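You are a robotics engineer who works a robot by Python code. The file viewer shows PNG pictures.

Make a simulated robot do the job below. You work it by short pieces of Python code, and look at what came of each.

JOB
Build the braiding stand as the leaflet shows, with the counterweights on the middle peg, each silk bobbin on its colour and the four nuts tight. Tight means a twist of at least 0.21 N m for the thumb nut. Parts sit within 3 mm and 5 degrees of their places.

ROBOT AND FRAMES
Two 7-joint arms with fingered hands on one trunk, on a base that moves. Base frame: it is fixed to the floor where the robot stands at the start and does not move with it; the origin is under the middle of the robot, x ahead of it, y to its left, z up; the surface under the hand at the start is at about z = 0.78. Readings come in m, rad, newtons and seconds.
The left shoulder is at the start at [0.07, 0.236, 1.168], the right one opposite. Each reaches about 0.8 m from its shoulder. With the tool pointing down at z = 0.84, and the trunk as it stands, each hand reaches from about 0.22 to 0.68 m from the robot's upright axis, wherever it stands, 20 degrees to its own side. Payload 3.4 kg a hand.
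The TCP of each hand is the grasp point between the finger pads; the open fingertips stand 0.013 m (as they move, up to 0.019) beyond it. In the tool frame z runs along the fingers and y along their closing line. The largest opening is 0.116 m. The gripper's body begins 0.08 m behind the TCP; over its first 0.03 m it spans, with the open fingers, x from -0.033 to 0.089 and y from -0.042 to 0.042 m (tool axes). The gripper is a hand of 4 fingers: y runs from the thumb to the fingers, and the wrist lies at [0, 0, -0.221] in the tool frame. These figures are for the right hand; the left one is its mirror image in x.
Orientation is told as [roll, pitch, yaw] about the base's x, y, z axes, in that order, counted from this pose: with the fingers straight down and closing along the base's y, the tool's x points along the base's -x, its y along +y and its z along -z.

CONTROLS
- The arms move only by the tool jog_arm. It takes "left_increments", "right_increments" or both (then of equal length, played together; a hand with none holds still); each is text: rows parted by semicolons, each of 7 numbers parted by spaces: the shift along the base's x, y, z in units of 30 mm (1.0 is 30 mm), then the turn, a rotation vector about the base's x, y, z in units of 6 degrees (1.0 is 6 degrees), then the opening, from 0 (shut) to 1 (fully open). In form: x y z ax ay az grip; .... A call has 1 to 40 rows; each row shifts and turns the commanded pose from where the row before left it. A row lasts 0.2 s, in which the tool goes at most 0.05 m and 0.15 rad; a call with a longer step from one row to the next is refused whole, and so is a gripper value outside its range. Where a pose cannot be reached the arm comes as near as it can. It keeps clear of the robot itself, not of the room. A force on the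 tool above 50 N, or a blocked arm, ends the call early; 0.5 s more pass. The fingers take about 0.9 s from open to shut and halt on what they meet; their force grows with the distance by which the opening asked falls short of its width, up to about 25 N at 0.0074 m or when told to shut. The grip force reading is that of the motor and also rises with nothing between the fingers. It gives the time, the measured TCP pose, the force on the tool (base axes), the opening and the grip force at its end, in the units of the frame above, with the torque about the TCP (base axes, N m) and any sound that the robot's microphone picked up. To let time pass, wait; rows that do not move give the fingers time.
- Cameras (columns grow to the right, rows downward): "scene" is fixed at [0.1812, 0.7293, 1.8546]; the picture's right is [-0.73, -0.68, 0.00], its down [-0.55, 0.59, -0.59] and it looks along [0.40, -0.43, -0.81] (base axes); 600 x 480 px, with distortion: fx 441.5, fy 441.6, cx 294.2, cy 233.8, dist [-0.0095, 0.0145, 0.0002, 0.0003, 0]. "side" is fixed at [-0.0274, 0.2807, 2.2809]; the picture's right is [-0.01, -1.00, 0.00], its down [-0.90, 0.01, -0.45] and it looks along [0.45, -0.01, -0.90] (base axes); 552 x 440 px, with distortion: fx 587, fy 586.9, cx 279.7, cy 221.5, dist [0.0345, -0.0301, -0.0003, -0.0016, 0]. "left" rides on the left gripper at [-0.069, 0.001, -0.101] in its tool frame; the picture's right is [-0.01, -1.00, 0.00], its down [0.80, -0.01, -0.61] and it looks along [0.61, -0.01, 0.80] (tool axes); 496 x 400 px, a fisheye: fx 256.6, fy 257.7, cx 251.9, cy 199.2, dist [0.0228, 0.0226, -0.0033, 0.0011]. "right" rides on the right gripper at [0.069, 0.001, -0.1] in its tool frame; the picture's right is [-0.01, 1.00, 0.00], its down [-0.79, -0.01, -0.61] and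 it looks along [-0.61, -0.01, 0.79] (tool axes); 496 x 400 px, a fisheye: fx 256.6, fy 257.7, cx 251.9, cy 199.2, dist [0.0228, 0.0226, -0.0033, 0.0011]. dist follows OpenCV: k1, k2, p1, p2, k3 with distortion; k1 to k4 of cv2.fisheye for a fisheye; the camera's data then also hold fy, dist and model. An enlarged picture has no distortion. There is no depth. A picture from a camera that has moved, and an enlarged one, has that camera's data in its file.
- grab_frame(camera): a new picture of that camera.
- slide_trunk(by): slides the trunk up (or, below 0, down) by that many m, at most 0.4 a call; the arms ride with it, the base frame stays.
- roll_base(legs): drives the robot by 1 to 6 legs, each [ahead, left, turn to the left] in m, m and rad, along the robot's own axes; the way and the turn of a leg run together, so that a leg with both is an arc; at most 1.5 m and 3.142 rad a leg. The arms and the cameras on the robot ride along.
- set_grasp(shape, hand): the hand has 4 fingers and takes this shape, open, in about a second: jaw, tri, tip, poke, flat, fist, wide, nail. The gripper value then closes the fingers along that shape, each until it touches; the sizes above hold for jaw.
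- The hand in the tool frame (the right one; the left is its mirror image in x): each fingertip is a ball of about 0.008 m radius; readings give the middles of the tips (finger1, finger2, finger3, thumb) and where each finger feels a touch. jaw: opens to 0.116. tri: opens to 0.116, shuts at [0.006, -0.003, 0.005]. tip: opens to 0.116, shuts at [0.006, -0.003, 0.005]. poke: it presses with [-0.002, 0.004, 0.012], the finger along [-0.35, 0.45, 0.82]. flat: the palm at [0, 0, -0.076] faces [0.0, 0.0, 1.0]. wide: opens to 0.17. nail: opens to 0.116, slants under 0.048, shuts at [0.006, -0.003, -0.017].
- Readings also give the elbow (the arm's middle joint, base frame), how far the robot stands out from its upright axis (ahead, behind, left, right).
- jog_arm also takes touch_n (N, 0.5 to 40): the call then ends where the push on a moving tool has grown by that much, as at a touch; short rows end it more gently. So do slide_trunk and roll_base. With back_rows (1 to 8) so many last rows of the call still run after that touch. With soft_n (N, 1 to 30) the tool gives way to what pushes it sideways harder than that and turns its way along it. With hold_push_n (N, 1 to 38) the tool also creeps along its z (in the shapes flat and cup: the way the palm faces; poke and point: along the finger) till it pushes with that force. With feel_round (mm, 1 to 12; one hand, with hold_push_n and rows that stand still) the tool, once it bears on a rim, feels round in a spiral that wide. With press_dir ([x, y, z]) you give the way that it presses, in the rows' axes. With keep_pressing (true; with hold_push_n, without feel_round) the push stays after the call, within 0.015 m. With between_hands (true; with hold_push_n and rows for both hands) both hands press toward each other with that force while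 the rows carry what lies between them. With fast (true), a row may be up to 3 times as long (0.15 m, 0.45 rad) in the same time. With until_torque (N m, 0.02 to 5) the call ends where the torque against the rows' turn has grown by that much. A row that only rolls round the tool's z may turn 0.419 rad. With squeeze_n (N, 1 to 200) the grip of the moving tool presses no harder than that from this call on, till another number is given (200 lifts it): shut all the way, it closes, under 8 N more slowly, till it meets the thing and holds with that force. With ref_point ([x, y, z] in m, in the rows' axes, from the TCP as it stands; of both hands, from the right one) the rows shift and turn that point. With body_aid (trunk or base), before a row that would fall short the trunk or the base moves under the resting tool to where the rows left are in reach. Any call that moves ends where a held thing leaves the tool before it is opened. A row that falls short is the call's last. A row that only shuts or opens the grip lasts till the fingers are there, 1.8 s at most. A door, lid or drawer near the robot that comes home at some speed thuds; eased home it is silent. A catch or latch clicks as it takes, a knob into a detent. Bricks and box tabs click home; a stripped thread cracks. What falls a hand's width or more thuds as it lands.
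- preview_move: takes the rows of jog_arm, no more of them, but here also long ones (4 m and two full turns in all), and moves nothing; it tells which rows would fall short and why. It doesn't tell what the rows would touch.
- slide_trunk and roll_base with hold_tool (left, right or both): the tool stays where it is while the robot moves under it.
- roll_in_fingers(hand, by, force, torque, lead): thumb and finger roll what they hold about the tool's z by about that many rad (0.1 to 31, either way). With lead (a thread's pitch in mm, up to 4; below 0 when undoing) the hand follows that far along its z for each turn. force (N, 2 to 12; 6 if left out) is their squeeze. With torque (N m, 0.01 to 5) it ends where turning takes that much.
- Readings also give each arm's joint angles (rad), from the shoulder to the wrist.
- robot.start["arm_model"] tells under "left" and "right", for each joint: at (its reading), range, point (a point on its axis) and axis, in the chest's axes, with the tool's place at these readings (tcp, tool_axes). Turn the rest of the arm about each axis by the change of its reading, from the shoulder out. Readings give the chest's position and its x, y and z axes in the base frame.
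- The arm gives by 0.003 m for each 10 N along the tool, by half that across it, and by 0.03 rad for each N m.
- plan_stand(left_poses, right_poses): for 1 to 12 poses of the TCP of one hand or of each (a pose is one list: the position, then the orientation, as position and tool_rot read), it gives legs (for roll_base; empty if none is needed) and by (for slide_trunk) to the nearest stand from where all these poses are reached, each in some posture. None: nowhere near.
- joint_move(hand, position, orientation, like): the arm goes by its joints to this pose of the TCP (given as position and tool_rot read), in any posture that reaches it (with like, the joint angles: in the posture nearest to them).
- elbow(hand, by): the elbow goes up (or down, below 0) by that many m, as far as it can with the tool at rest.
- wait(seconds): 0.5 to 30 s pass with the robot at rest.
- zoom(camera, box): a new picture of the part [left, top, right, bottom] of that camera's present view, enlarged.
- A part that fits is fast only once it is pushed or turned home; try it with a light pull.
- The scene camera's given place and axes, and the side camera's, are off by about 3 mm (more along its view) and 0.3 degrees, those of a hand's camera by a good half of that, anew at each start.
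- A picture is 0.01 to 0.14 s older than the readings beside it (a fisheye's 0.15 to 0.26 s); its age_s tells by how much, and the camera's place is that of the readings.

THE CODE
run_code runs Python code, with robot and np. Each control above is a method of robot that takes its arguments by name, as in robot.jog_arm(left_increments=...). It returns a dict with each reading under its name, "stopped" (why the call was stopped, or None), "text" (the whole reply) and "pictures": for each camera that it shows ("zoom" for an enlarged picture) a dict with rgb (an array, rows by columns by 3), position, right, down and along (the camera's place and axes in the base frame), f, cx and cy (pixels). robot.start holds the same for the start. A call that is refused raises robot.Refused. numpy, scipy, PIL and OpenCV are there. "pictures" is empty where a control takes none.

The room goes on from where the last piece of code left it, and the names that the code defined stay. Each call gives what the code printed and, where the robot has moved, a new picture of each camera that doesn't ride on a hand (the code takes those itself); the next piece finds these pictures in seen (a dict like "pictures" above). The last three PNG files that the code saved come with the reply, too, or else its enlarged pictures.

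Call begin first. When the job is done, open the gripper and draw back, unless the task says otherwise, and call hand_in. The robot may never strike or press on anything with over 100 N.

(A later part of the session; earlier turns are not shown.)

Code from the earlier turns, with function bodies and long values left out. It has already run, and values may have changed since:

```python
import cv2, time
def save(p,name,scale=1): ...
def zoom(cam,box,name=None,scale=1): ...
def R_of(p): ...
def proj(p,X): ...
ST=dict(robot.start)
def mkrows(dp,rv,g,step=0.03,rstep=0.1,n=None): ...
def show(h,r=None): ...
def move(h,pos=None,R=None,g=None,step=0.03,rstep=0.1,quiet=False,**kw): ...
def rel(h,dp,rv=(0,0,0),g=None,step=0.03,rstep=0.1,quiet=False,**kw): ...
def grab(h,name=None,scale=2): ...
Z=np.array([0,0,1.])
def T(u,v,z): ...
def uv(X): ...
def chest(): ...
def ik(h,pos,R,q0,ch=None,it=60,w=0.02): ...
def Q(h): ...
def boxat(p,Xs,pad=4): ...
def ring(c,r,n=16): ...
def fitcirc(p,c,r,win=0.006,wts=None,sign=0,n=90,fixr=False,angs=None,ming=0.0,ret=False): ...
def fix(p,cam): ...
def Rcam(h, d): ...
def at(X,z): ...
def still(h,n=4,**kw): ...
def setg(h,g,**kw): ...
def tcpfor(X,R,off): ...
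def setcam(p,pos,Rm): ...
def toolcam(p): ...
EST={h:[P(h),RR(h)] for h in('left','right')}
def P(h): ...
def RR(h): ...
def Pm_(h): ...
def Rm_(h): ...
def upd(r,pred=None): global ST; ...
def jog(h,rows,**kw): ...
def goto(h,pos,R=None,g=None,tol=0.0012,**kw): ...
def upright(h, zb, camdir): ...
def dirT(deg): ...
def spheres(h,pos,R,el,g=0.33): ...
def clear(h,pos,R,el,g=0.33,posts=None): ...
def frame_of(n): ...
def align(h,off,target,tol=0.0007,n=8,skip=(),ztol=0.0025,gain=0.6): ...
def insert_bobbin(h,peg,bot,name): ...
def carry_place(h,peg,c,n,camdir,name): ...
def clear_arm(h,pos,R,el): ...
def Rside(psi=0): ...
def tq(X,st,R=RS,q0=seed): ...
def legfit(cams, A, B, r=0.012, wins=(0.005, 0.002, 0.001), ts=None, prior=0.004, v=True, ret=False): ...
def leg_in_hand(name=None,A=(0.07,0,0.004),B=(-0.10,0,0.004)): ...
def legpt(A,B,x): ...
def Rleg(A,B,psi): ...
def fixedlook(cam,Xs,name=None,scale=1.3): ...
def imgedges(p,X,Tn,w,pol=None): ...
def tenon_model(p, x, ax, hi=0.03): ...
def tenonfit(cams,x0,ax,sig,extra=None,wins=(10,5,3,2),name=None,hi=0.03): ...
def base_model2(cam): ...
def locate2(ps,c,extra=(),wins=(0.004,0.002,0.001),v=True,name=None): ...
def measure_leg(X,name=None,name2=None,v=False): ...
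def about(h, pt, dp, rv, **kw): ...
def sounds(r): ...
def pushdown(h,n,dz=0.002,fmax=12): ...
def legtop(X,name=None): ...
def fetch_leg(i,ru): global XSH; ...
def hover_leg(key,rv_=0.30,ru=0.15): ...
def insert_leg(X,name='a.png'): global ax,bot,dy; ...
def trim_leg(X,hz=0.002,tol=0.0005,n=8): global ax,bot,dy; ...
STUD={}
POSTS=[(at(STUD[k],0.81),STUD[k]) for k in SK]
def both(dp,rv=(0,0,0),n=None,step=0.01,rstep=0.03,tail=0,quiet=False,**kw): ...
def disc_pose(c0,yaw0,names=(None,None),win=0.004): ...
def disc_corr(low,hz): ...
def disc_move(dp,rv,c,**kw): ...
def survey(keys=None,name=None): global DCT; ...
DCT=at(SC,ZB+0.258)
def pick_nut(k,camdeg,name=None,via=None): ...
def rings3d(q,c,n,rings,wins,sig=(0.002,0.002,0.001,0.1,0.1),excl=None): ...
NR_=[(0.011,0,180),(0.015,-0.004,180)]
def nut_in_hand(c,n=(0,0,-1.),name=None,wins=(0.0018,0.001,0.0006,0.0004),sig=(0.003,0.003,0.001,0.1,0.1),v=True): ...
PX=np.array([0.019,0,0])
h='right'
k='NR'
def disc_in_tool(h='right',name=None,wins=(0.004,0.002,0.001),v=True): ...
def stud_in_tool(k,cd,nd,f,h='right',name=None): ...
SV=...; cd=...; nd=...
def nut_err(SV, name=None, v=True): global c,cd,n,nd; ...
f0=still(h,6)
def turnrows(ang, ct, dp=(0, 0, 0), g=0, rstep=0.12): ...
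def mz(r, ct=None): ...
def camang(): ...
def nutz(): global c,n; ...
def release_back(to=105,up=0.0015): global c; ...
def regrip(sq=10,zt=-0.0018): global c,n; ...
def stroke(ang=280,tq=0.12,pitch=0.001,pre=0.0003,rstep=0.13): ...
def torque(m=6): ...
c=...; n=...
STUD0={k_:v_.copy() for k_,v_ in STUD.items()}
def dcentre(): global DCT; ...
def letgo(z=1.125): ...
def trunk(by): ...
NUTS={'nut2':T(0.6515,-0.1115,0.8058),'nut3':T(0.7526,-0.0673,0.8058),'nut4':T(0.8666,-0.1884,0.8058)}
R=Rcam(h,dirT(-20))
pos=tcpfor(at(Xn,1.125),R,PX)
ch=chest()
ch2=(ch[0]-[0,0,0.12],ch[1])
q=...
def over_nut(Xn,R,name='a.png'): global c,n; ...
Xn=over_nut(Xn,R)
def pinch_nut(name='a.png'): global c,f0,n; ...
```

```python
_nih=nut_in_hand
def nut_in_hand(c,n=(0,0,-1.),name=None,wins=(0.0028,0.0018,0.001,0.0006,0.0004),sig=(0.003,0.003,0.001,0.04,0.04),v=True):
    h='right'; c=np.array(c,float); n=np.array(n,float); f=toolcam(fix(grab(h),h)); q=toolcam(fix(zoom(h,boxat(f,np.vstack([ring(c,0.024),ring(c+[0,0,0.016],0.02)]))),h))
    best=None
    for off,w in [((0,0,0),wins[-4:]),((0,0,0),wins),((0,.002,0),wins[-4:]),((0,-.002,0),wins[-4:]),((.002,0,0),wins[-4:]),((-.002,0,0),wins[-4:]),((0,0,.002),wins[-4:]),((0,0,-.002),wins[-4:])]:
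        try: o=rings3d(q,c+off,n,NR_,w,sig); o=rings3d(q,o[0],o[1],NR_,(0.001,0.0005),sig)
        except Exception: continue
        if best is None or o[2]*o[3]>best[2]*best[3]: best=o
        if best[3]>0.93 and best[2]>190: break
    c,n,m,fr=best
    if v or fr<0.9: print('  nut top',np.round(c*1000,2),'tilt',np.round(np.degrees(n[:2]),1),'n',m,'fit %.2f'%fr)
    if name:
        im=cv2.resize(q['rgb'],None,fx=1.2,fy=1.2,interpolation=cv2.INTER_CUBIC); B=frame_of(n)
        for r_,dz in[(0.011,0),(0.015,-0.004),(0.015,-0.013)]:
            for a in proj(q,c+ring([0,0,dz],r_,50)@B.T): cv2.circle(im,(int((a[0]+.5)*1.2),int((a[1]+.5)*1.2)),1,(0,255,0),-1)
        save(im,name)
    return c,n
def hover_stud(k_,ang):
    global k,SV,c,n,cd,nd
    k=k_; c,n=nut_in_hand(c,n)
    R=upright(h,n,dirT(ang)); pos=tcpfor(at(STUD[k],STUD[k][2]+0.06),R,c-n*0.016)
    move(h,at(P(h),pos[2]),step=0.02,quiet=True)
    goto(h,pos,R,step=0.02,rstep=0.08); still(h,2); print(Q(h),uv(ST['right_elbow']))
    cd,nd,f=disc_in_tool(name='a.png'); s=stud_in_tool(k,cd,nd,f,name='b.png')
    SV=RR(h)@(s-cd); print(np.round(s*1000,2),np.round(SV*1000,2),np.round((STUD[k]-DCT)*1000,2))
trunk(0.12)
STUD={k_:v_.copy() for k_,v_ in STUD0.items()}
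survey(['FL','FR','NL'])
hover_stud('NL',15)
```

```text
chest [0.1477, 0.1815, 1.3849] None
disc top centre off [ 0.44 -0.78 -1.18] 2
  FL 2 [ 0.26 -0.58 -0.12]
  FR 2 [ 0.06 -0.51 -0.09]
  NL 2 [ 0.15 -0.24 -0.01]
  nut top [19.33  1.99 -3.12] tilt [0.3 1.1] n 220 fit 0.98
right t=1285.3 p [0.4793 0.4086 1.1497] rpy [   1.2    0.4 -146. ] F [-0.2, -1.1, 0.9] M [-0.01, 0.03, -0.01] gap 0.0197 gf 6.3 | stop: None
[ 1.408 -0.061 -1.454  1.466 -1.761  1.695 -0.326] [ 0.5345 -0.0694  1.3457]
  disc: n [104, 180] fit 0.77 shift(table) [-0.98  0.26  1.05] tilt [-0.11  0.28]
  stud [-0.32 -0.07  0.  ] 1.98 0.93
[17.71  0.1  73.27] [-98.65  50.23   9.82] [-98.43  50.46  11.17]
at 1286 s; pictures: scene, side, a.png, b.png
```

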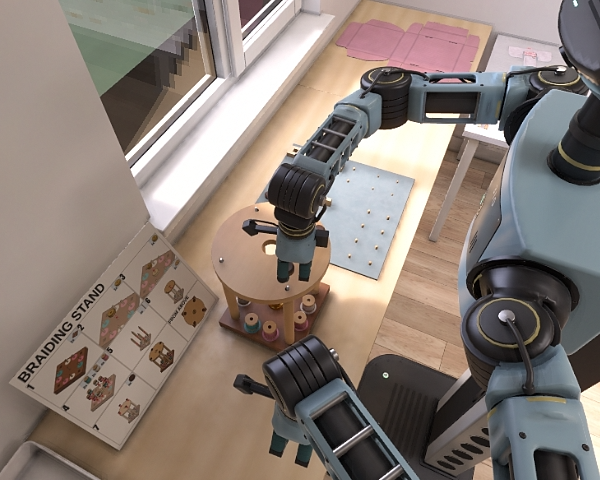

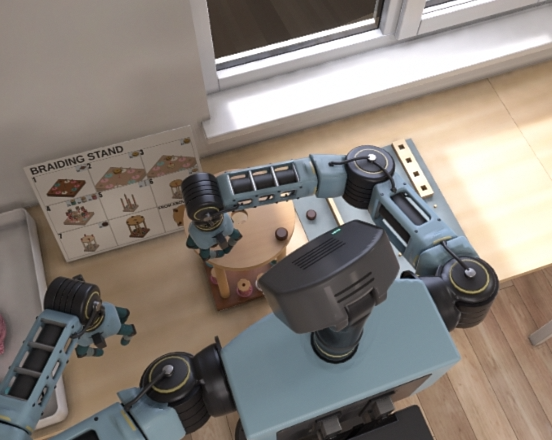

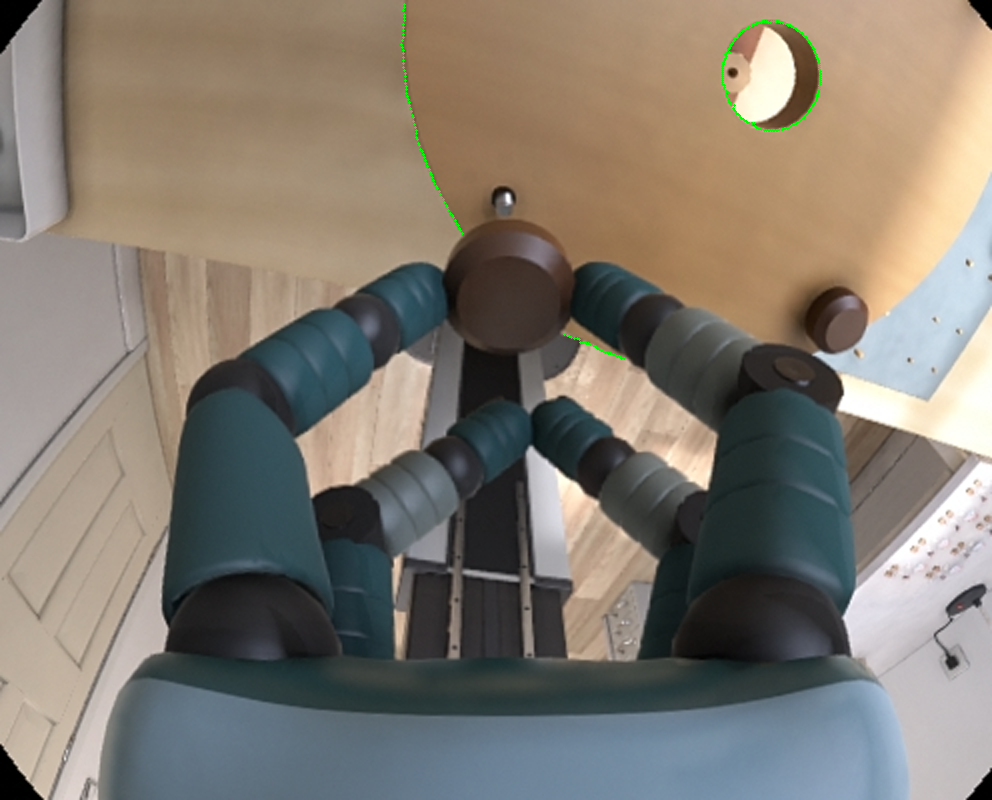

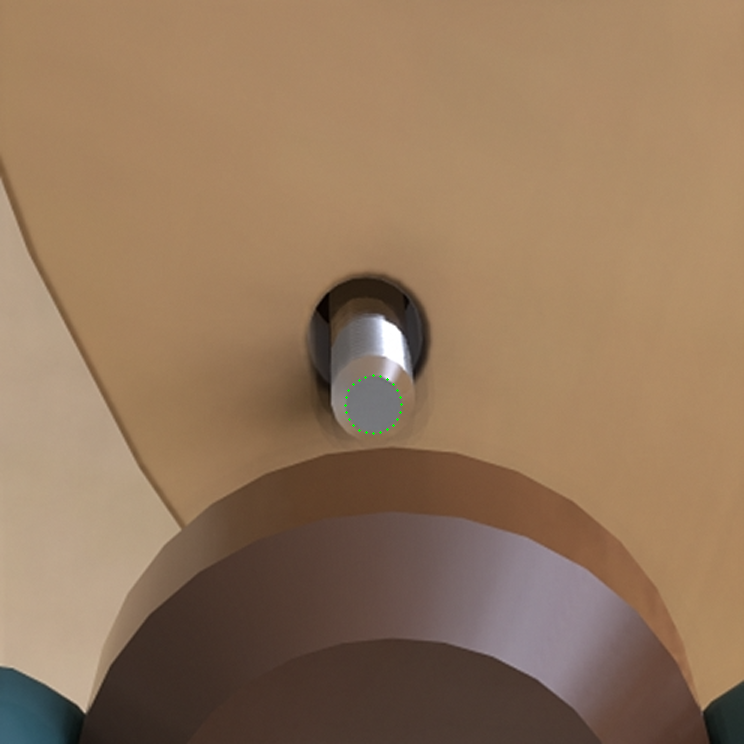

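```python
def put_nut():
    global f0
    f0=still(h,8); print('f0',f0)
    e,hh,gap=nut_err(SV,v=False)
    rel(h,np.array([e[0],e[1],-(hh-0.006)]),step=0.01,quiet=True); still(h,2)
    e,hh,gap=nut_err(SV,v=False)
    for i in range(22):
        dz=0.002 if hh>0.003 else (0.0013 if hh>-0.005 else 0.0007)
        if -0.0005<hh<0.003 and np.linalg.norm(e)>0.0012: dz=0
        gn=0.45 if hh>-0.001 else 0.2
        r=jog(h,mkrows([gn*e[0],gn*e[1],-dz],[0,0,0],0)+[[0]*7]*4); F=np.array(r['right_mean force'])
        print(i,'F',np.round(F-f0,2),sounds(r),end='')
        e,hh,gap=nut_err(SV,v=False)
        if F[2]-f0[2]>1.8 or gap<0.0025: break
    return gap
gap=put_nut()
nut_in_hand(c,n,'a.png');
```

```text
f0 [ 0.07  0.03 -0.15]
  err lat(mm) [-1.03 -0.84] bottom over tip 60.19 over disc 70.55 nut tilt vs disc 1.1
  err lat(mm) [1.95 0.21] bottom over tip 6.60 over disc 16.78 nut tilt vs disc 1.6
0 F [-0.02 -0.23  0.  ] []  err lat(mm) [ 0.35 -0.63] bottom over tip 4.71 over disc 14.92 nut tilt vs disc 1.6
1 F [-0.22 -0.32  0.32] []  err lat(mm) [ 0.32 -0.61] bottom over tip 2.79 over disc 13.03 nut tilt vs disc 1.6
2 F [-0.14  0.14 -0.27] []  err lat(mm) [-0.34 -0.84] bottom over tip 1.14 over disc 11.32 nut tilt vs disc 1.6
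3 F [-0.03  0.12 -0.05] []  err lat(mm) [ 0.45 -0.6 ] bottom over tip 0.01 over disc 10.23 nut tilt vs disc 1.6
4 F [-0.15 -0.02  0.24] []  err lat(mm) [0.43 0.11] bottom over tip -1.68 over disc 8.67 nut tilt vs disc 1.6
5 F [ 0.07  0.1  -0.1 ] []  err lat(mm) [-0.09  0.46] bottom over tip -2.70 over disc 7.74 nut tilt vs disc 1.5
6 F [-0.03  0.41  0.32] []  err lat(mm) [0.17 0.43] bottom over tip -3.70 over disc 6.77 nut tilt vs disc 1.4
7 F [-0.17 -0.35 -0.26] []  err lat(mm) [-0.26  0.17] bottom over tip -4.85 over disc 5.76 nut tilt vs disc 1.4
8 F [-0.09  0.27 -0.46] []  err lat(mm) [-0.26  0.36] bottom over tip -6.57 over disc 4.16 nut tilt vs disc 0.3
9 F [0.   0.47 1.02] []  err lat(mm) [-0.16  0.56] bottom over tip -6.45 over disc 4.20 nut tilt vs disc 0.3
10 F [0.   0.24 1.79] []  err lat(mm) [-0.36  0.39] bottom over tip -6.46 over disc 4.36 nut tilt vs disc 0.4
11 F [0.28 0.63 3.37] []  err lat(mm) [-0.22  0.38] bottom over tip -6.45 over disc 4.16 nut tilt vs disc 0.3
  nut top [19.54  1.11 -3.28] tilt [0.3 1.1] n 213 fit 0.95
at 1303 s; pictures: scene, side, a.png
```

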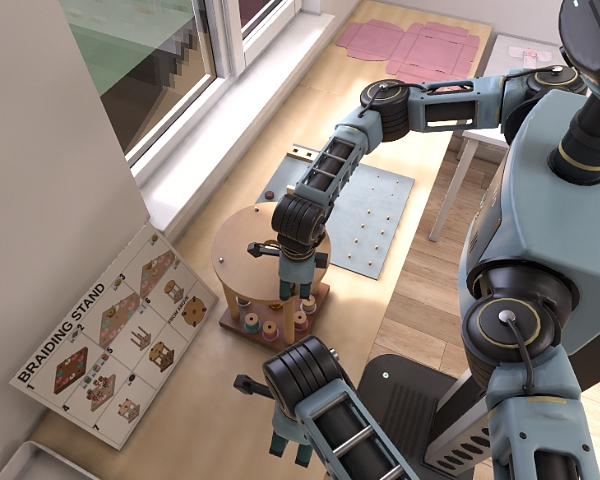

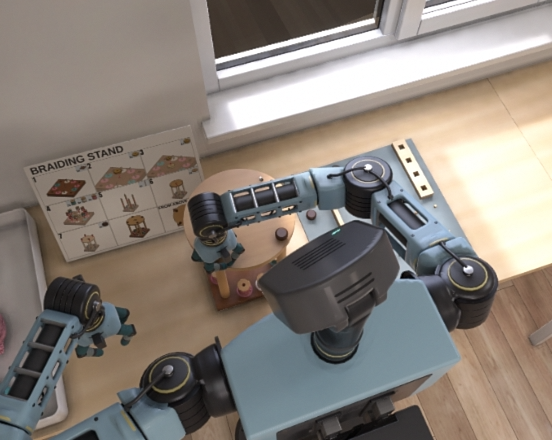

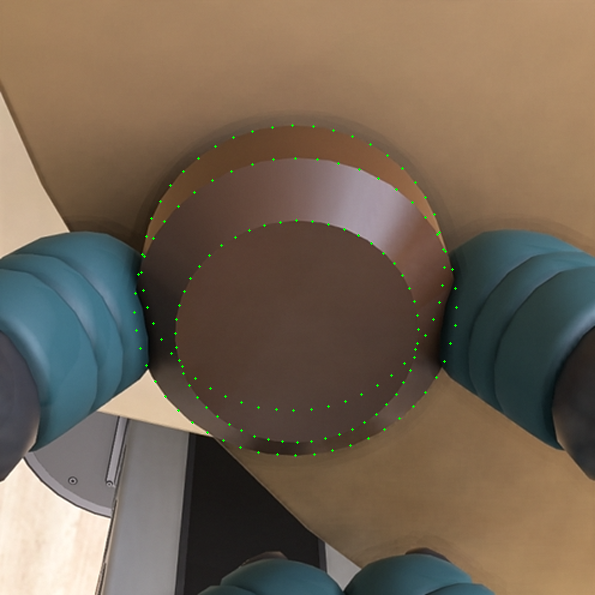

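```python
def level():
    global c,n
    zt=RR(h)[:,2]; rv=np.cross(zt,-Z); R0=RR(h); X=P(h)+R0@c
    if np.linalg.norm(rv)>0.004:
        about(h,X,[0,0,0],rv); still(h,2)
    c=RR(h).T@(X-P(h)); n=RR(h).T@Z
def rundown(first,top=105,full=280,maxn=8):
    setg(h,0,squeeze_n=10); still(h,2)
    st=stroke(first,pre=-0.0003); tot=first
    if st: return st
    release_back(top,up=0.0012); level()
    for i in range(maxn):
        regrip(12,-0.0014); still(h,2); st=stroke(full,pre=0.0001)
        if st: break
        tot+=full; release_back(top,up=0.0)
    print('turned before the last stroke',tot)
    return st
st=rundown(190)
nut_in_hand(c,n,'a.png');
```

```text
stroke 190 deg F [-0.03  0.33  2.48] Mz 0.019 0.016 None [] nut [-0.8 -0.7  8.3] [19.5  1.8 -3.5] q7 2.747
  grip [20.2  0.5 -1.8] F [-0.24 -0.12  0.31] gf 11.7
  stroke 280 deg F [ 0.2  -0.16  0.12] Mz 0.023 0.015 None [] nut [-0.3  0.3  7.2] [20.4  0.4 -1.4] q7 2.749
  grip [19.6  0.6 -2.4] F [ 0.16 -0.36  0.19] gf 5.0
  stroke 280 deg F [-0.7   0.02  0.23] Mz -0.015 0.065 None [] nut [0.3 0.7 6.7] [19.4  0.7 -1.3] q7 2.758
  grip [19.4 -0.1 -1.5] F [ 0.02 -0.18  0.09] gf 11.5
  stroke 280 deg F [-0.32 -0.06 -2.24] Mz 0.003 0.041 None [] nut [-0.8  0.4  5.9] [19.8  0.3 -0.7] q7 2.77
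  grip [18.6 -0.5 -1.2] F [-0.03  0.01  0.27] gf 11.5
  stroke 280 deg F [ 0.27  0.25 -0.02] Mz 0.079 -0.008 None [] nut [-0.6  0.3  5.4] [18.6 -0.6 -0.9] q7 2.766
  grip [18.7  0.8 -1.7] F [-0.07 -0.06  0.  ] gf 11.9
  stroke 183 deg F [ 0.01 -1.34  0.37] Mz 0.051 0.030 stopped in row 26 (right hand): the torque grew by the amount asked; the commanded pose is now the measured one [] nut [-0.6 -0.1  4.5] [18.4  1.  -1.4] q7 1.18
turned before the last stroke 1310
  nut top [18.41  1.   -1.4 ] tilt [0.1 0.5] n 211 fit 0.95
at 1428 s; pictures: scene, side, a.png
```

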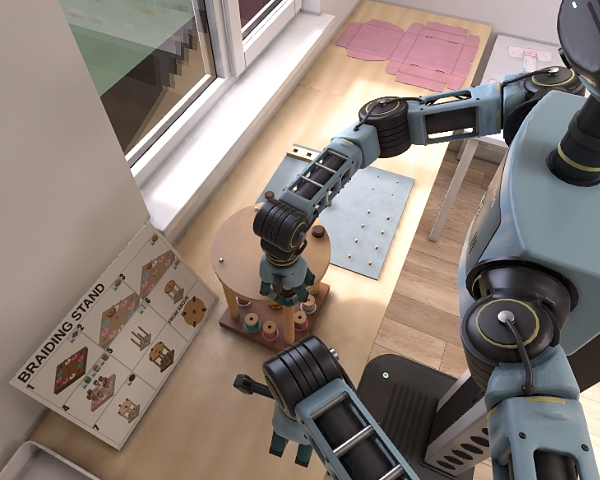

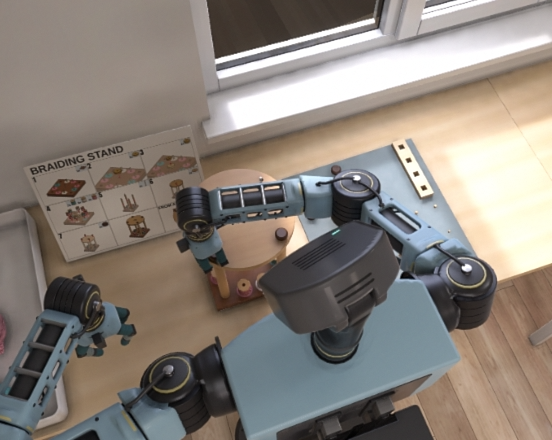

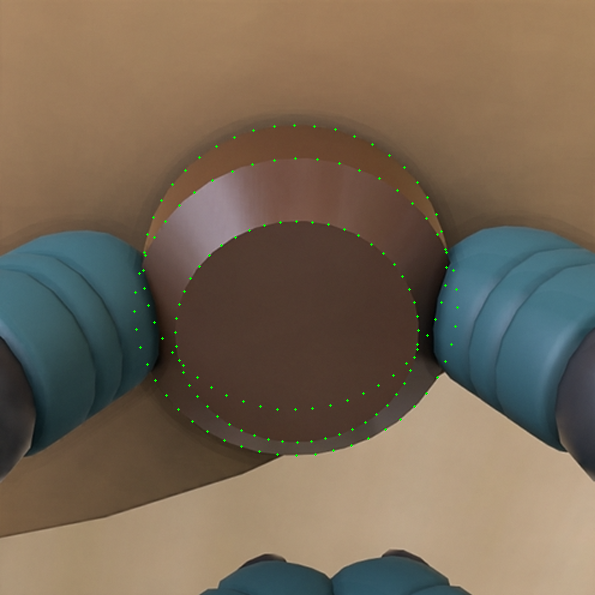

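```python
def tighten(goal=0.30,maxdeg=100):
    global c,n
    setg(h,0,squeeze_n=25); still(h,4); t,F,sd=torque(3); print('start Mz %.3f'%t,np.round(F,2),ST['right_grip_force']); tot=0
    while tot<maxdeg:
        a=10 if t<0.12 else (6 if t<0.23 else 3)
        dp=np.clip((F-f0)*0.00015,-0.0005,0.0005)
        r=jog(h,turnrows(np.radians(a),c-n*0.008,dp,rstep=0.035)); tot+=a; s1=sounds(r)
        t,F,sd=torque(3)
        if t>goal-0.01: t2,F,sd=torque(7); t=0.3*t+0.7*t2
        c,n=nut_in_hand(c,n,v=False)
        print(tot,'Mz %.3f'%t,'F',np.round(F,2),np.round(c*1000,1),s1,'q7',Q(h)[6])
        if t>goal-0.01 or np.linalg.norm(F[:2])>6 or Q(h)[6]>2.9 or r['stopped']: break
    return t
def ease():
    tot=0
    for i in range(6):
        r=jog(h,turnrows(-np.radians(1.2),c-n*0.008,rstep=0.035)); tot+=1.2
        t,F,sd=torque(2); print('  back',tot,'Mz %.3f'%t,'F',np.round(F,2))
        if t<0.07: break
t=tighten(); print(dcentre())
if t>0.28: ease(); print(dcentre())
nut_in_hand(c,n,'a.png');
```

```text
start Mz 0.049 [ 0.27 -1.53  0.03] 25.2
10 Mz 0.175 F [-0.15  0.25  0.  ] [18.4  0.9 -1.5] [] q7 1.337
16 Mz 0.223 F [-0.03 -0.49  0.02] [18.4  0.9 -1.4] [] q7 1.433
22 Mz 0.181 F [-0.56 -0.39  0.13] [18.4  0.7 -1.3] [] q7 1.529
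28 Mz 0.281 F [-0.45  1.33  0.04] [18.4  0.6 -1.4] [] q7 1.627
31 Mz 0.280 F [-1.76  1.19 -0.01] [18.4  0.7 -1.5] [] q7 1.669
34 Mz 0.276 F [-0.12 -1.72  0.05] [18.7  0.6 -1.4] [] q7 1.717
37 Mz 0.262 F [ 1.2  -1.12  0.02] [18.6  0.5 -1.4] [] q7 1.77
40 Mz 0.310 F [-0.64 -0.27  1.66] [18.6  0.7 -1.6] [] q7 1.819
(array([ 0.44, -0.78, -1.18]), 0)
  back 1.2 Mz 0.258 F [-0.77 -1.82  0.96]
  back 2.4 Mz 0.152 F [-0.2   1.14  1.78]
  back 3.5999999999999996 Mz 0.095 F [-0.02  2.1   1.9 ]
  back 4.8 Mz 0.002 F [0.78 0.46 1.94]
(array([ 0.44, -0.78, -1.18]), 0)
  nut top [18.59  0.73 -1.74] tilt [0.5 0.2] n 208 fit 0.95
at 1485 s; pictures: scene, side, a.png
```

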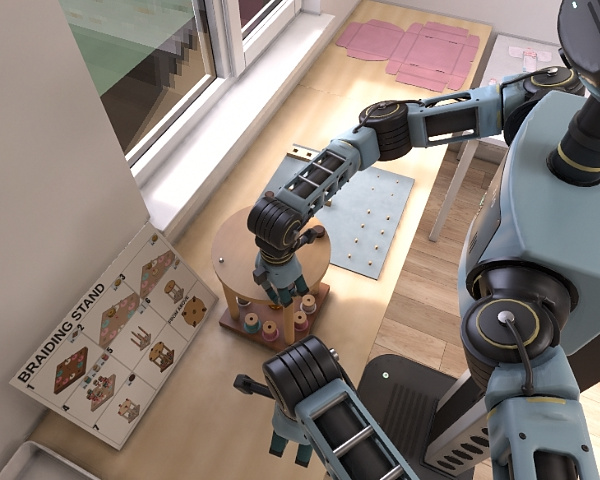

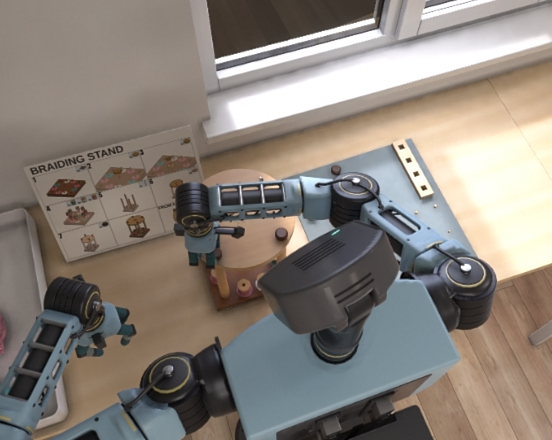

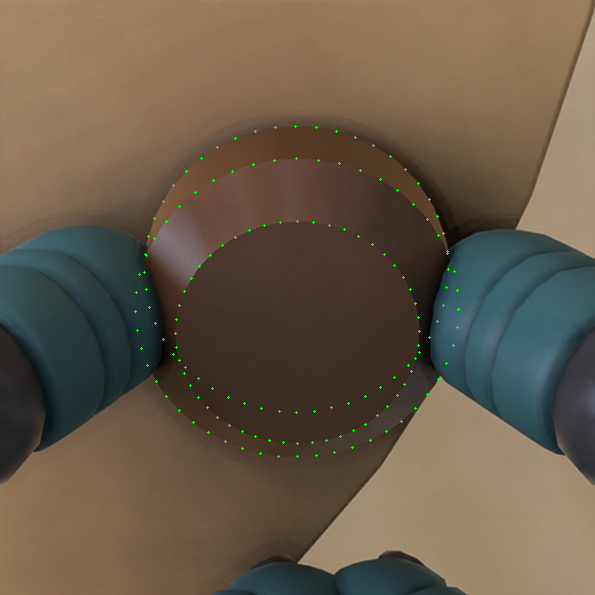

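```python
letgo()
Xn=NUTS['nut3']; R=Rcam(h,dirT(-5)); pos=tcpfor(at(Xn,1.125),R,PX)
goto(h,pos,R,step=0.025); print(Q(h),uv(ST['right_elbow']))
survey(['FL','FR'],'b.png')
ch=chest(); ch2=(ch[0]-[0,0,0.15],ch[1]); q=Q(h)
for z_ in(0.975,0.9,0.84,0.803):
    q,e_,el=ik(h,at(pos,z_),R,q,ch2); print(z_,np.round(q,2),round(e_,4),np.round(uv(el),3))
    S=spheres(h,at(pos,z_),R,el,0.37)
    dd=[np.hypot(max(0,np.linalg.norm((c_-DCT)[:2])-0.13),max(0,abs(c_[2]-1.0585)-0.0085))-r_ for c_,r_ in S]
    print('   disc clearance %.3f'%min(dd),'posts',clear(h,at(pos,z_),R,el,0.37))
grab(h,'a.png');
```

```text
right t=1488.0 p [0.4989 0.4368 1.1269] rpy [ 0.1  0.3 85.5] F [0.3, -0.5, 0.7] M [-0.03, 0.03, -0.01] gap 0.043 gf 0.1 | stop: None
right t=1492.3 p [0.7151 0.1761 1.1251] rpy [   0.3   -0.2 -166. ] F [-0.5, -0.5, -0.5] M [0.0, 0.02, -0.03] gap 0.043 gf 0.0 | stop: None
[ 1.347  0.658 -1.368  1.456 -1.754  1.618 -0.707] [ 0.4942 -0.2574  1.3395]
disc top centre off [ 0.31 -0.33 -1.12] 2
  FL 2 [ 0.71 -0.51 -0.12]
  FR 2 [-0.03 -0.29 -0.07]
0.975 [ 1.35  0.65 -1.37  1.44 -1.76  1.61 -0.71] 0.0001 [ 0.496 -0.257  1.189]
   disc clearance 0.046 posts (np.float64(0.07327011662221053), 23)
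0.9 [ 1.23  0.62 -1.42  1.37 -1.83  1.47 -0.74] 0.0002 [ 0.493 -0.249  1.161]
   disc clearance 0.051 posts (np.float64(0.07327011662221053), 23)
0.84 [ 1.15  0.56 -1.46  1.25 -1.88  1.35 -0.78] 0.0002 [ 0.492 -0.236  1.137]
   disc clearance 0.037 posts (np.float64(0.0723838313710038), 48)
0.803 [ 1.1   0.51 -1.48  1.15 -1.9   1.27 -0.81] 0.0001 [ 0.491 -0.223  1.123]
   disc clearance 0.041 posts (np.float64(0.0723838313710038), 48)
at 1492 s; pictures: scene, side, b.png, a.png
```

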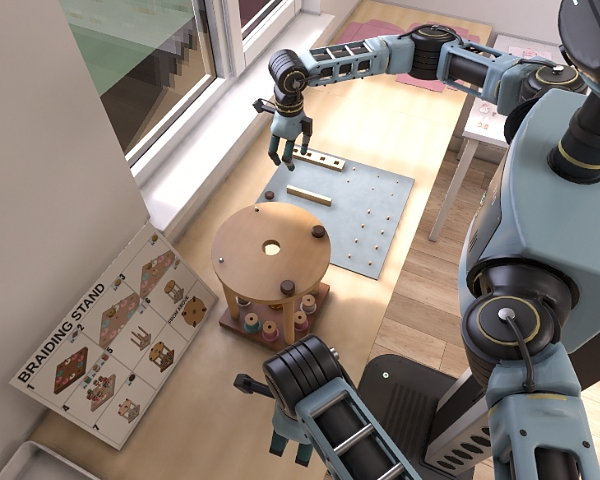

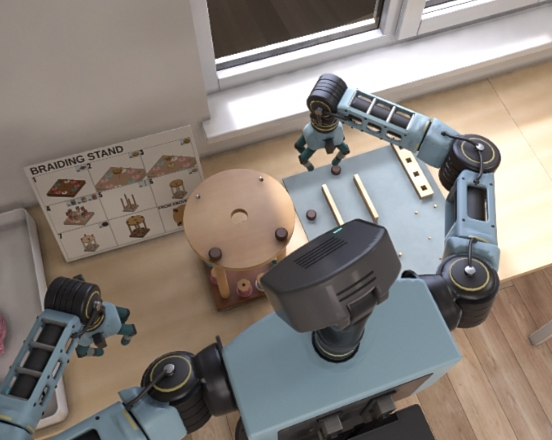

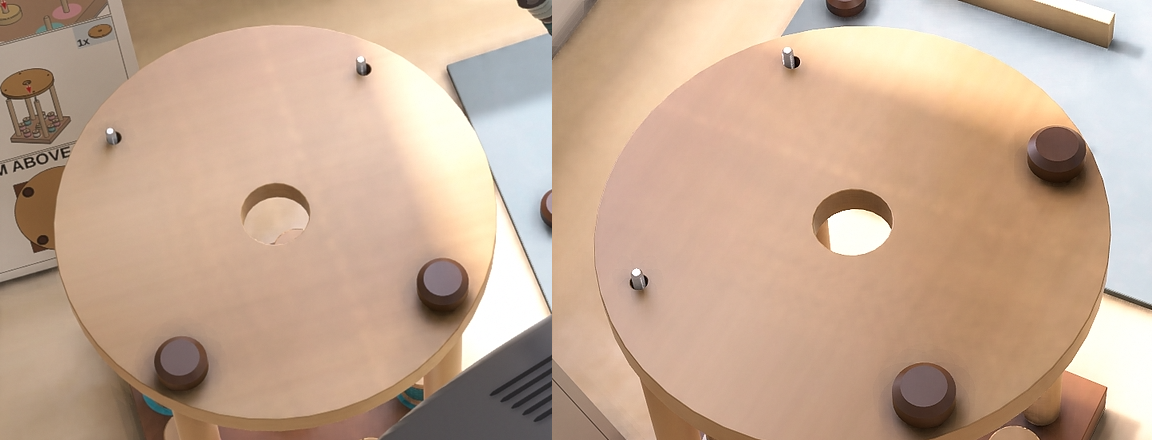

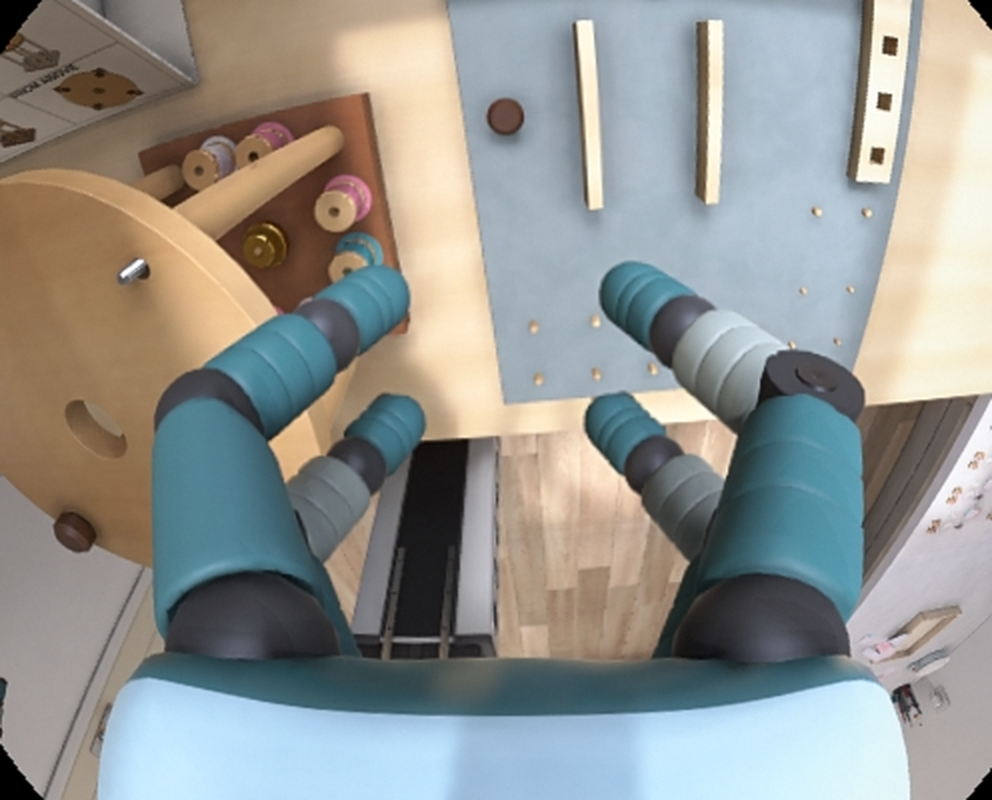

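```python
trunk(-0.15)
Xn=over_nut(Xn,R,None)
grab(h,'b.png',1.5)
if np.linalg.norm(c[:2]-[0.019,0])<0.004: pinch_nut()
```

```text
chest [0.1473, 0.1811, 1.2369] None
right t=1496.5 p [0.7134 0.1762 0.8409] rpy [  -0.3   -0.3 -165.7] F [0.3, -0.6, 0.7] M [-0.02, -0.01, 0.0] gap 0.043 gf 0.1 | stop: None
  nut top [21.55  0.24 36.94] tilt [-0.2 -0.2] n 240 fit 1.00
nut at [ 0.7543 -0.0677  0.8034]
  nut top [17.17 -1.37  2.99] tilt [-0.3 -0.3] n 227 fit 0.98
  F [ 0.51 -0.31 -0.41]
  nut top [19.77 -0.42 -1.2 ] tilt [-0.3 -0.2] n 231 fit 0.97
  F [ 0.48 -0.11 -0.03]
  nut top [19.28 -1.03 -1.84] tilt [-0.2 -0.2] n 229 fit 0.98
  nut top [19.21 -0.12 -2.36] tilt [ 0.2 -0.3] n 210 fit 0.98
right t=1505.5 p [0.7163 0.175  0.8026] rpy [  -0.3   -0.3 -165.7] F [-0.4, 0.2, 0.4] M [-0.01, -0.02, 0.0] gap 0.0197 gf 6.1 | stop: None
right t=1507.4 p [0.7151 0.1771 0.827 ] rpy [  -0.3   -0.3 -165.7] F [-0.1, -0.3, -1.1] M [0.05, -0.03, 0.0] gap 0.0196 gf 5.8 | stop: None
  nut top [19.2  -0.05 -2.03] tilt [ 0.2 -0.8] n 219 fit 0.99
at 1507 s; pictures: scene, side, b.png, a.png
```

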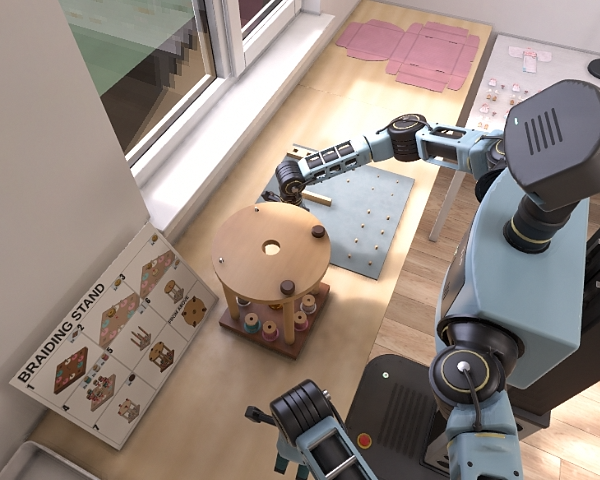

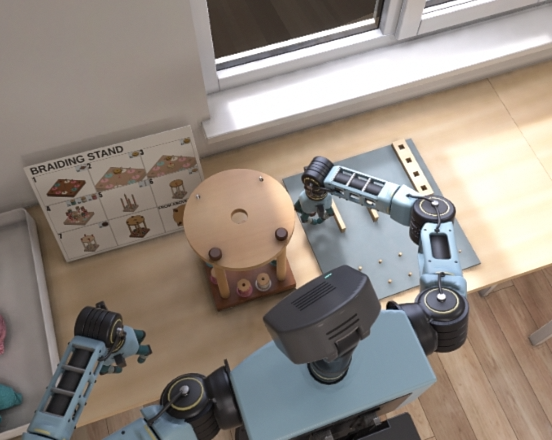

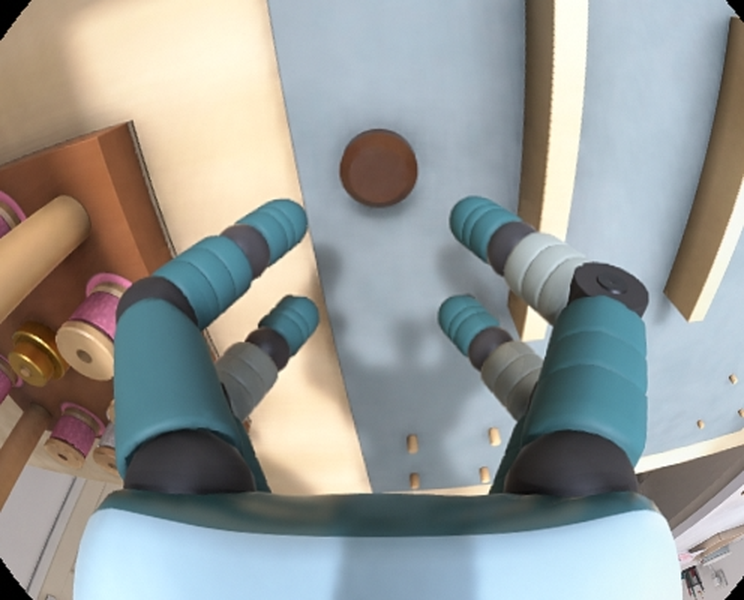

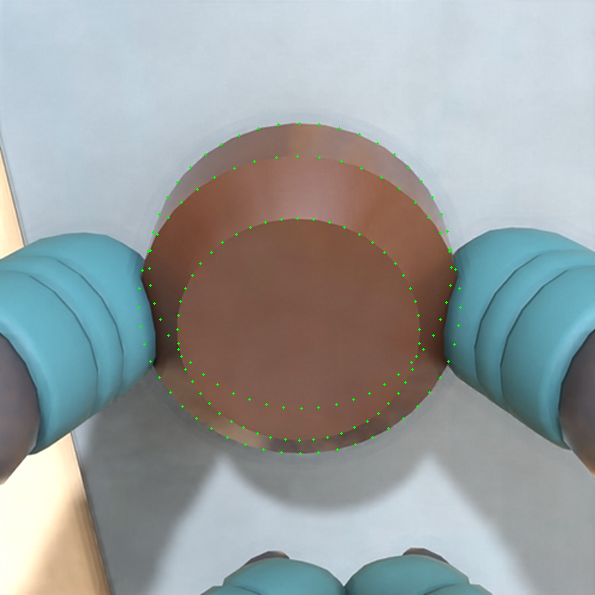

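```python
trunk(0.15)
hover_stud('FR',75)
```

```text
chest [0.148, 0.1817, 1.3838] None
  nut top [19.24 -0.02 -2.21] tilt [ 0.2 -0.8] n 215 fit 0.97
right t=1516.3 p [0.6922 0.2996 1.1495] rpy [ -0.7   0.3 -86.4] F [0.2, 0.4, 0.3] M [0.0, 0.04, -0.01] gap 0.0193 gf 6.5 | stop: None
[ 1.454  0.281 -1.417  1.169 -1.709  1.635 -1.997] [ 0.5345 -0.1627  1.3561]
  disc: n [84, 176] fit 0.63 shift(table) [-1.98 -0.02 -0.63] tilt [-0.04 -0.27]
Traceback (most recent call last):
  File "code129", line 2, in <module>
    hover_stud('FR',75)
    ~~~~~~~~~~^^^^^^^^^
  File "code123", line 24, in hover_stud
    cd,nd,f=disc_in_tool(name='a.png'); s=stud_in_tool(k,cd,nd,f,name='b.png')
                                          ~~~~~~~~~~~~^^^^^^^^^^^^^^^^^^^^^^^^
  File "code109", line 50, in stud_in_tool
    print('  stud',np.round((best[0]-s)*1000,2),round(best[1]*1000,2),round(best[2],2))
                             ~~~~^^^
TypeError: 'NoneType' object is not subscriptable
at 1518 s; pictures: scene, side, a.png
```

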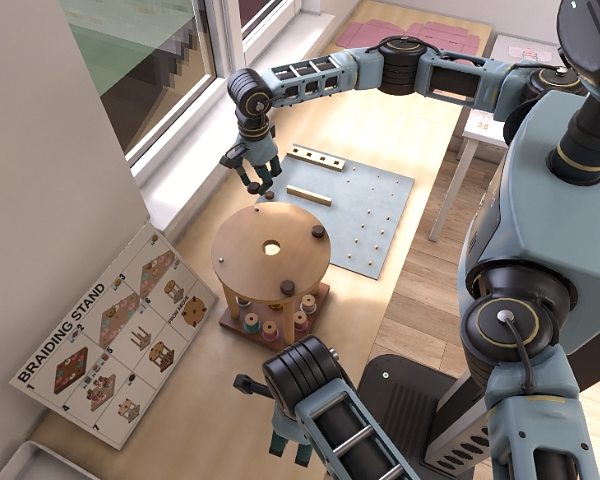

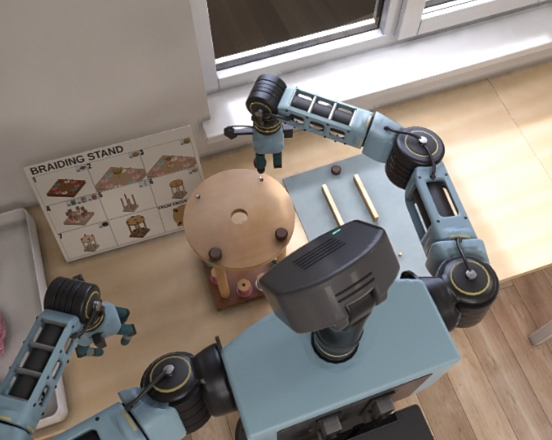

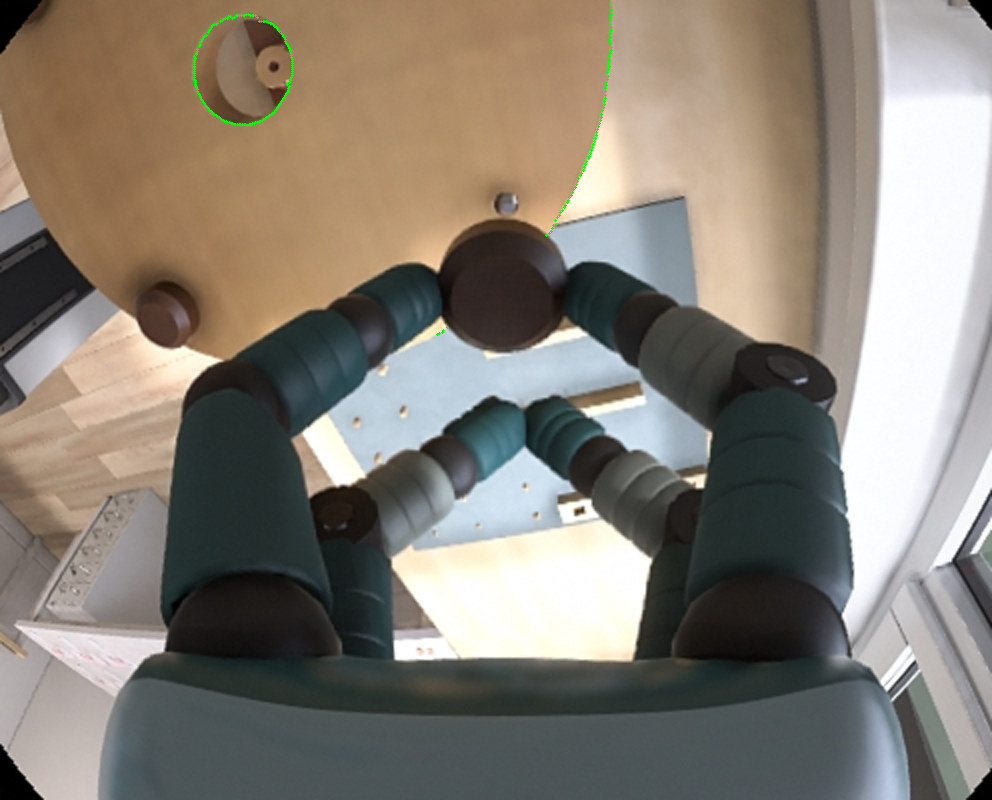

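```python
cd,nd,f=disc_in_tool()
SV=STUD[k]-DCT; SV[2]=0.0099
s0=cd+RR(h).T@SV; B=frame_of(nd)
q=toolcam(fix(zoom(h,boxat(f,s0+ring([0,0,0],0.022)@B.T)),h))
qd=setcam(q,B.T@(q['position']-cd),B.T@R_of(q).T); s=B.T@(s0-cd); s[2]=0.0104
for w in (0.0005,0.0008):
    o=fitcirc(qd,s,0.002,w); print(o and (np.round((o[0]-s)*1000,2),o[1],o[2]))
im=cv2.resize(q['rgb'],None,fx=2,fy=2,interpolation=cv2.INTER_CUBIC)
for a in proj(qd,ring(s,0.002,24)): cv2.circle(im,(int((a[0]+.5)*2),int((a[1]+.5)*2)),1,(0,255,0),-1)
save(im,'b.png')
```

```text
disc: n [80, 177] fit 0.63 shift(table) [-2.02 -0.05 -0.68] tilt [-0.07 -0.27]
(array([-0.37, -0.96,  0.  ]), np.float64(0.002351016477910349), np.float64(0.8555555555555555))
(array([-0.44, -1.05,  0.  ]), np.float64(0.0023321227807408446), np.float64(0.8444444444444444))
at 1518 s; pictures: b.png
```

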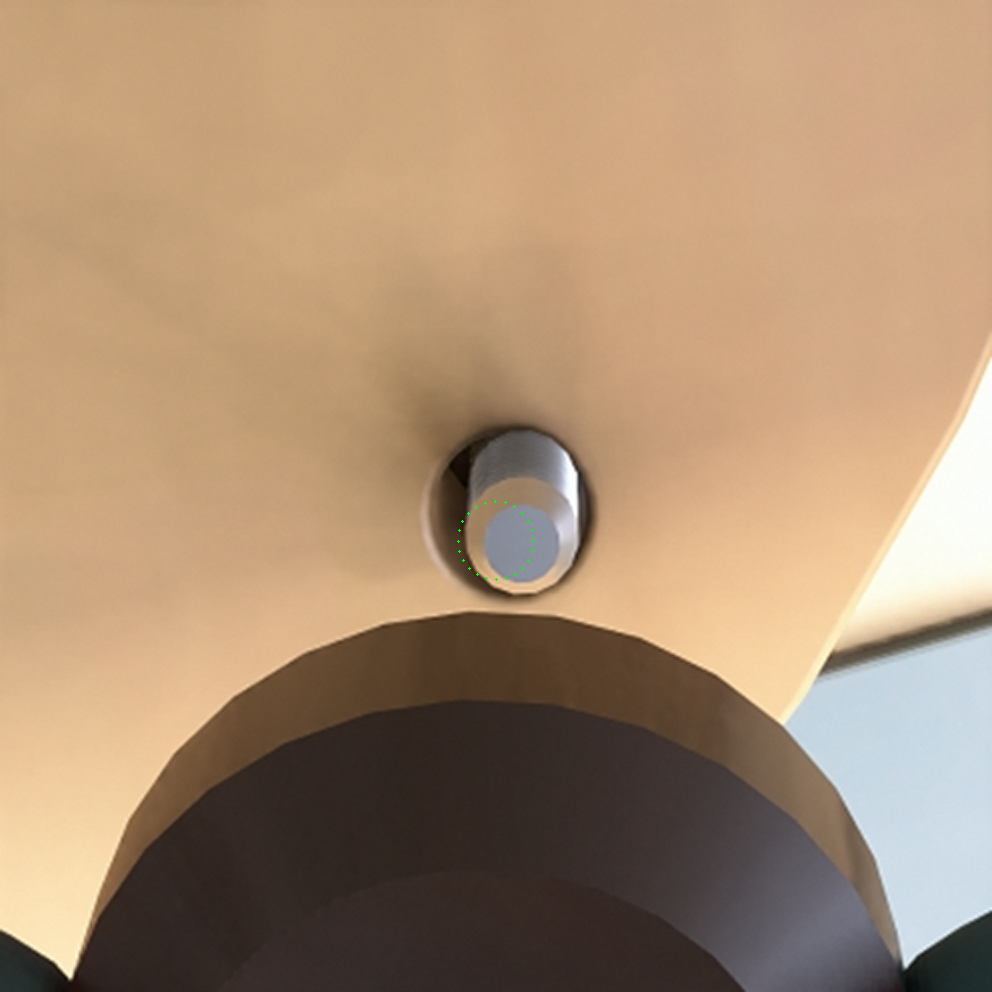

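```python
def stud_in_tool(k,cd,nd,f,h='right',name=None):
    s0=cd+RR(h).T@(STUD[k]-DCT); B=frame_of(nd)
    q=toolcam(fix(zoom(h,boxat(f,s0+ring([0,0,0],0.022)@B.T)),h))
    qd=setcam(q,B.T@(q['position']-cd),B.T@R_of(q).T); s=B.T@(s0-cd); s[2]=0.0104
    best=None
    for wts in(None,[-1,0,1]):
        for dx in(-0.002,-0.001,0,0.001,0.002):
            for dy in(-0.002,-0.001,0,0.001,0.002):
                o=fitcirc(qd,s+[dx,dy,0],0.002,0.0005,wts,n=48)
                if o and abs(o[1]-0.002)<0.00015 and (best is None or o[2]>best[2]): best=o
        if best is not None and best[2]>0.9: break
    print('  stud',np.round((best[0]-s)*1000,2),round(best[1]*1000,2),round(best[2],2))
    if name:
        im=cv2.resize(q['rgb'],None,fx=1.5,fy=1.5,interpolation=cv2.INTER_CUBIC)
        for a in proj(qd,ring(best[0],best[1],24)): cv2.circle(im,(int((a[0]+.5)*1.5),int((a[1]+.5)*1.5)),1,(0,255,0),-1)
        save(im,name)
    return cd+B@best[0]
cd,nd,f=disc_in_tool(); s=stud_in_tool(k,cd,nd,f,name='b.png')
SV=RR(h)@(s-cd); print(np.round(s*1000,2),np.round(SV*1000,2),np.round((STUD[k]-DCT)*1000,2))
Xs=P(h)+RR(h)@s; print('stud by hand cam minus fixed cams',np.round((Xs-STUD[k])*1000,2))
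e,hh,gap=nut_err(SV,v=False)
rel(h,np.array([e[0],e[1],-(hh-0.008)]),step=0.01,quiet=True); still(h,2)
e,hh,gap=nut_err(SV,'a.png'); print('by readings',np.round((STUD[k]-P(h)-RR(h)@(c-n*0.016))*1000,2))
fixedlook('side',ring(STUD[k],0.04),'c.png');
```

```text
disc: n [87, 177] fit 0.64 shift(table) [-1.99 -0.05 -0.63] tilt [-0.05 -0.26]
  stud [-0.14 -1.33  0.  ] 1.99 0.92
[17.98  1.22 74.81] [ 98.98 -50.17   9.9 ] [ 97.65 -50.12  11.05]
stud by hand cam minus fixed cams [-0.54 -0.74 -1.78]
  err lat(mm) [ 0.9  -1.09] bottom over tip 60.80 over disc 71.21 nut tilt vs disc 0.8
  nut top [19.28 -0.49 -1.98] tilt [ 0.2 -1.3] n 199 fit 0.98
  disc: n [183, 178] fit 0.85 shift(table) [-0.46  0.31 -1.04] tilt [-0.16 -0.23]
  err lat(mm) [0.73 1.35] bottom over tip 8.78 over disc 19.22 nut tilt vs disc 0.8
by readings [-0.1   1.28 -6.59]
at 1520 s; pictures: scene, side, b.png, a.png, c.png
```

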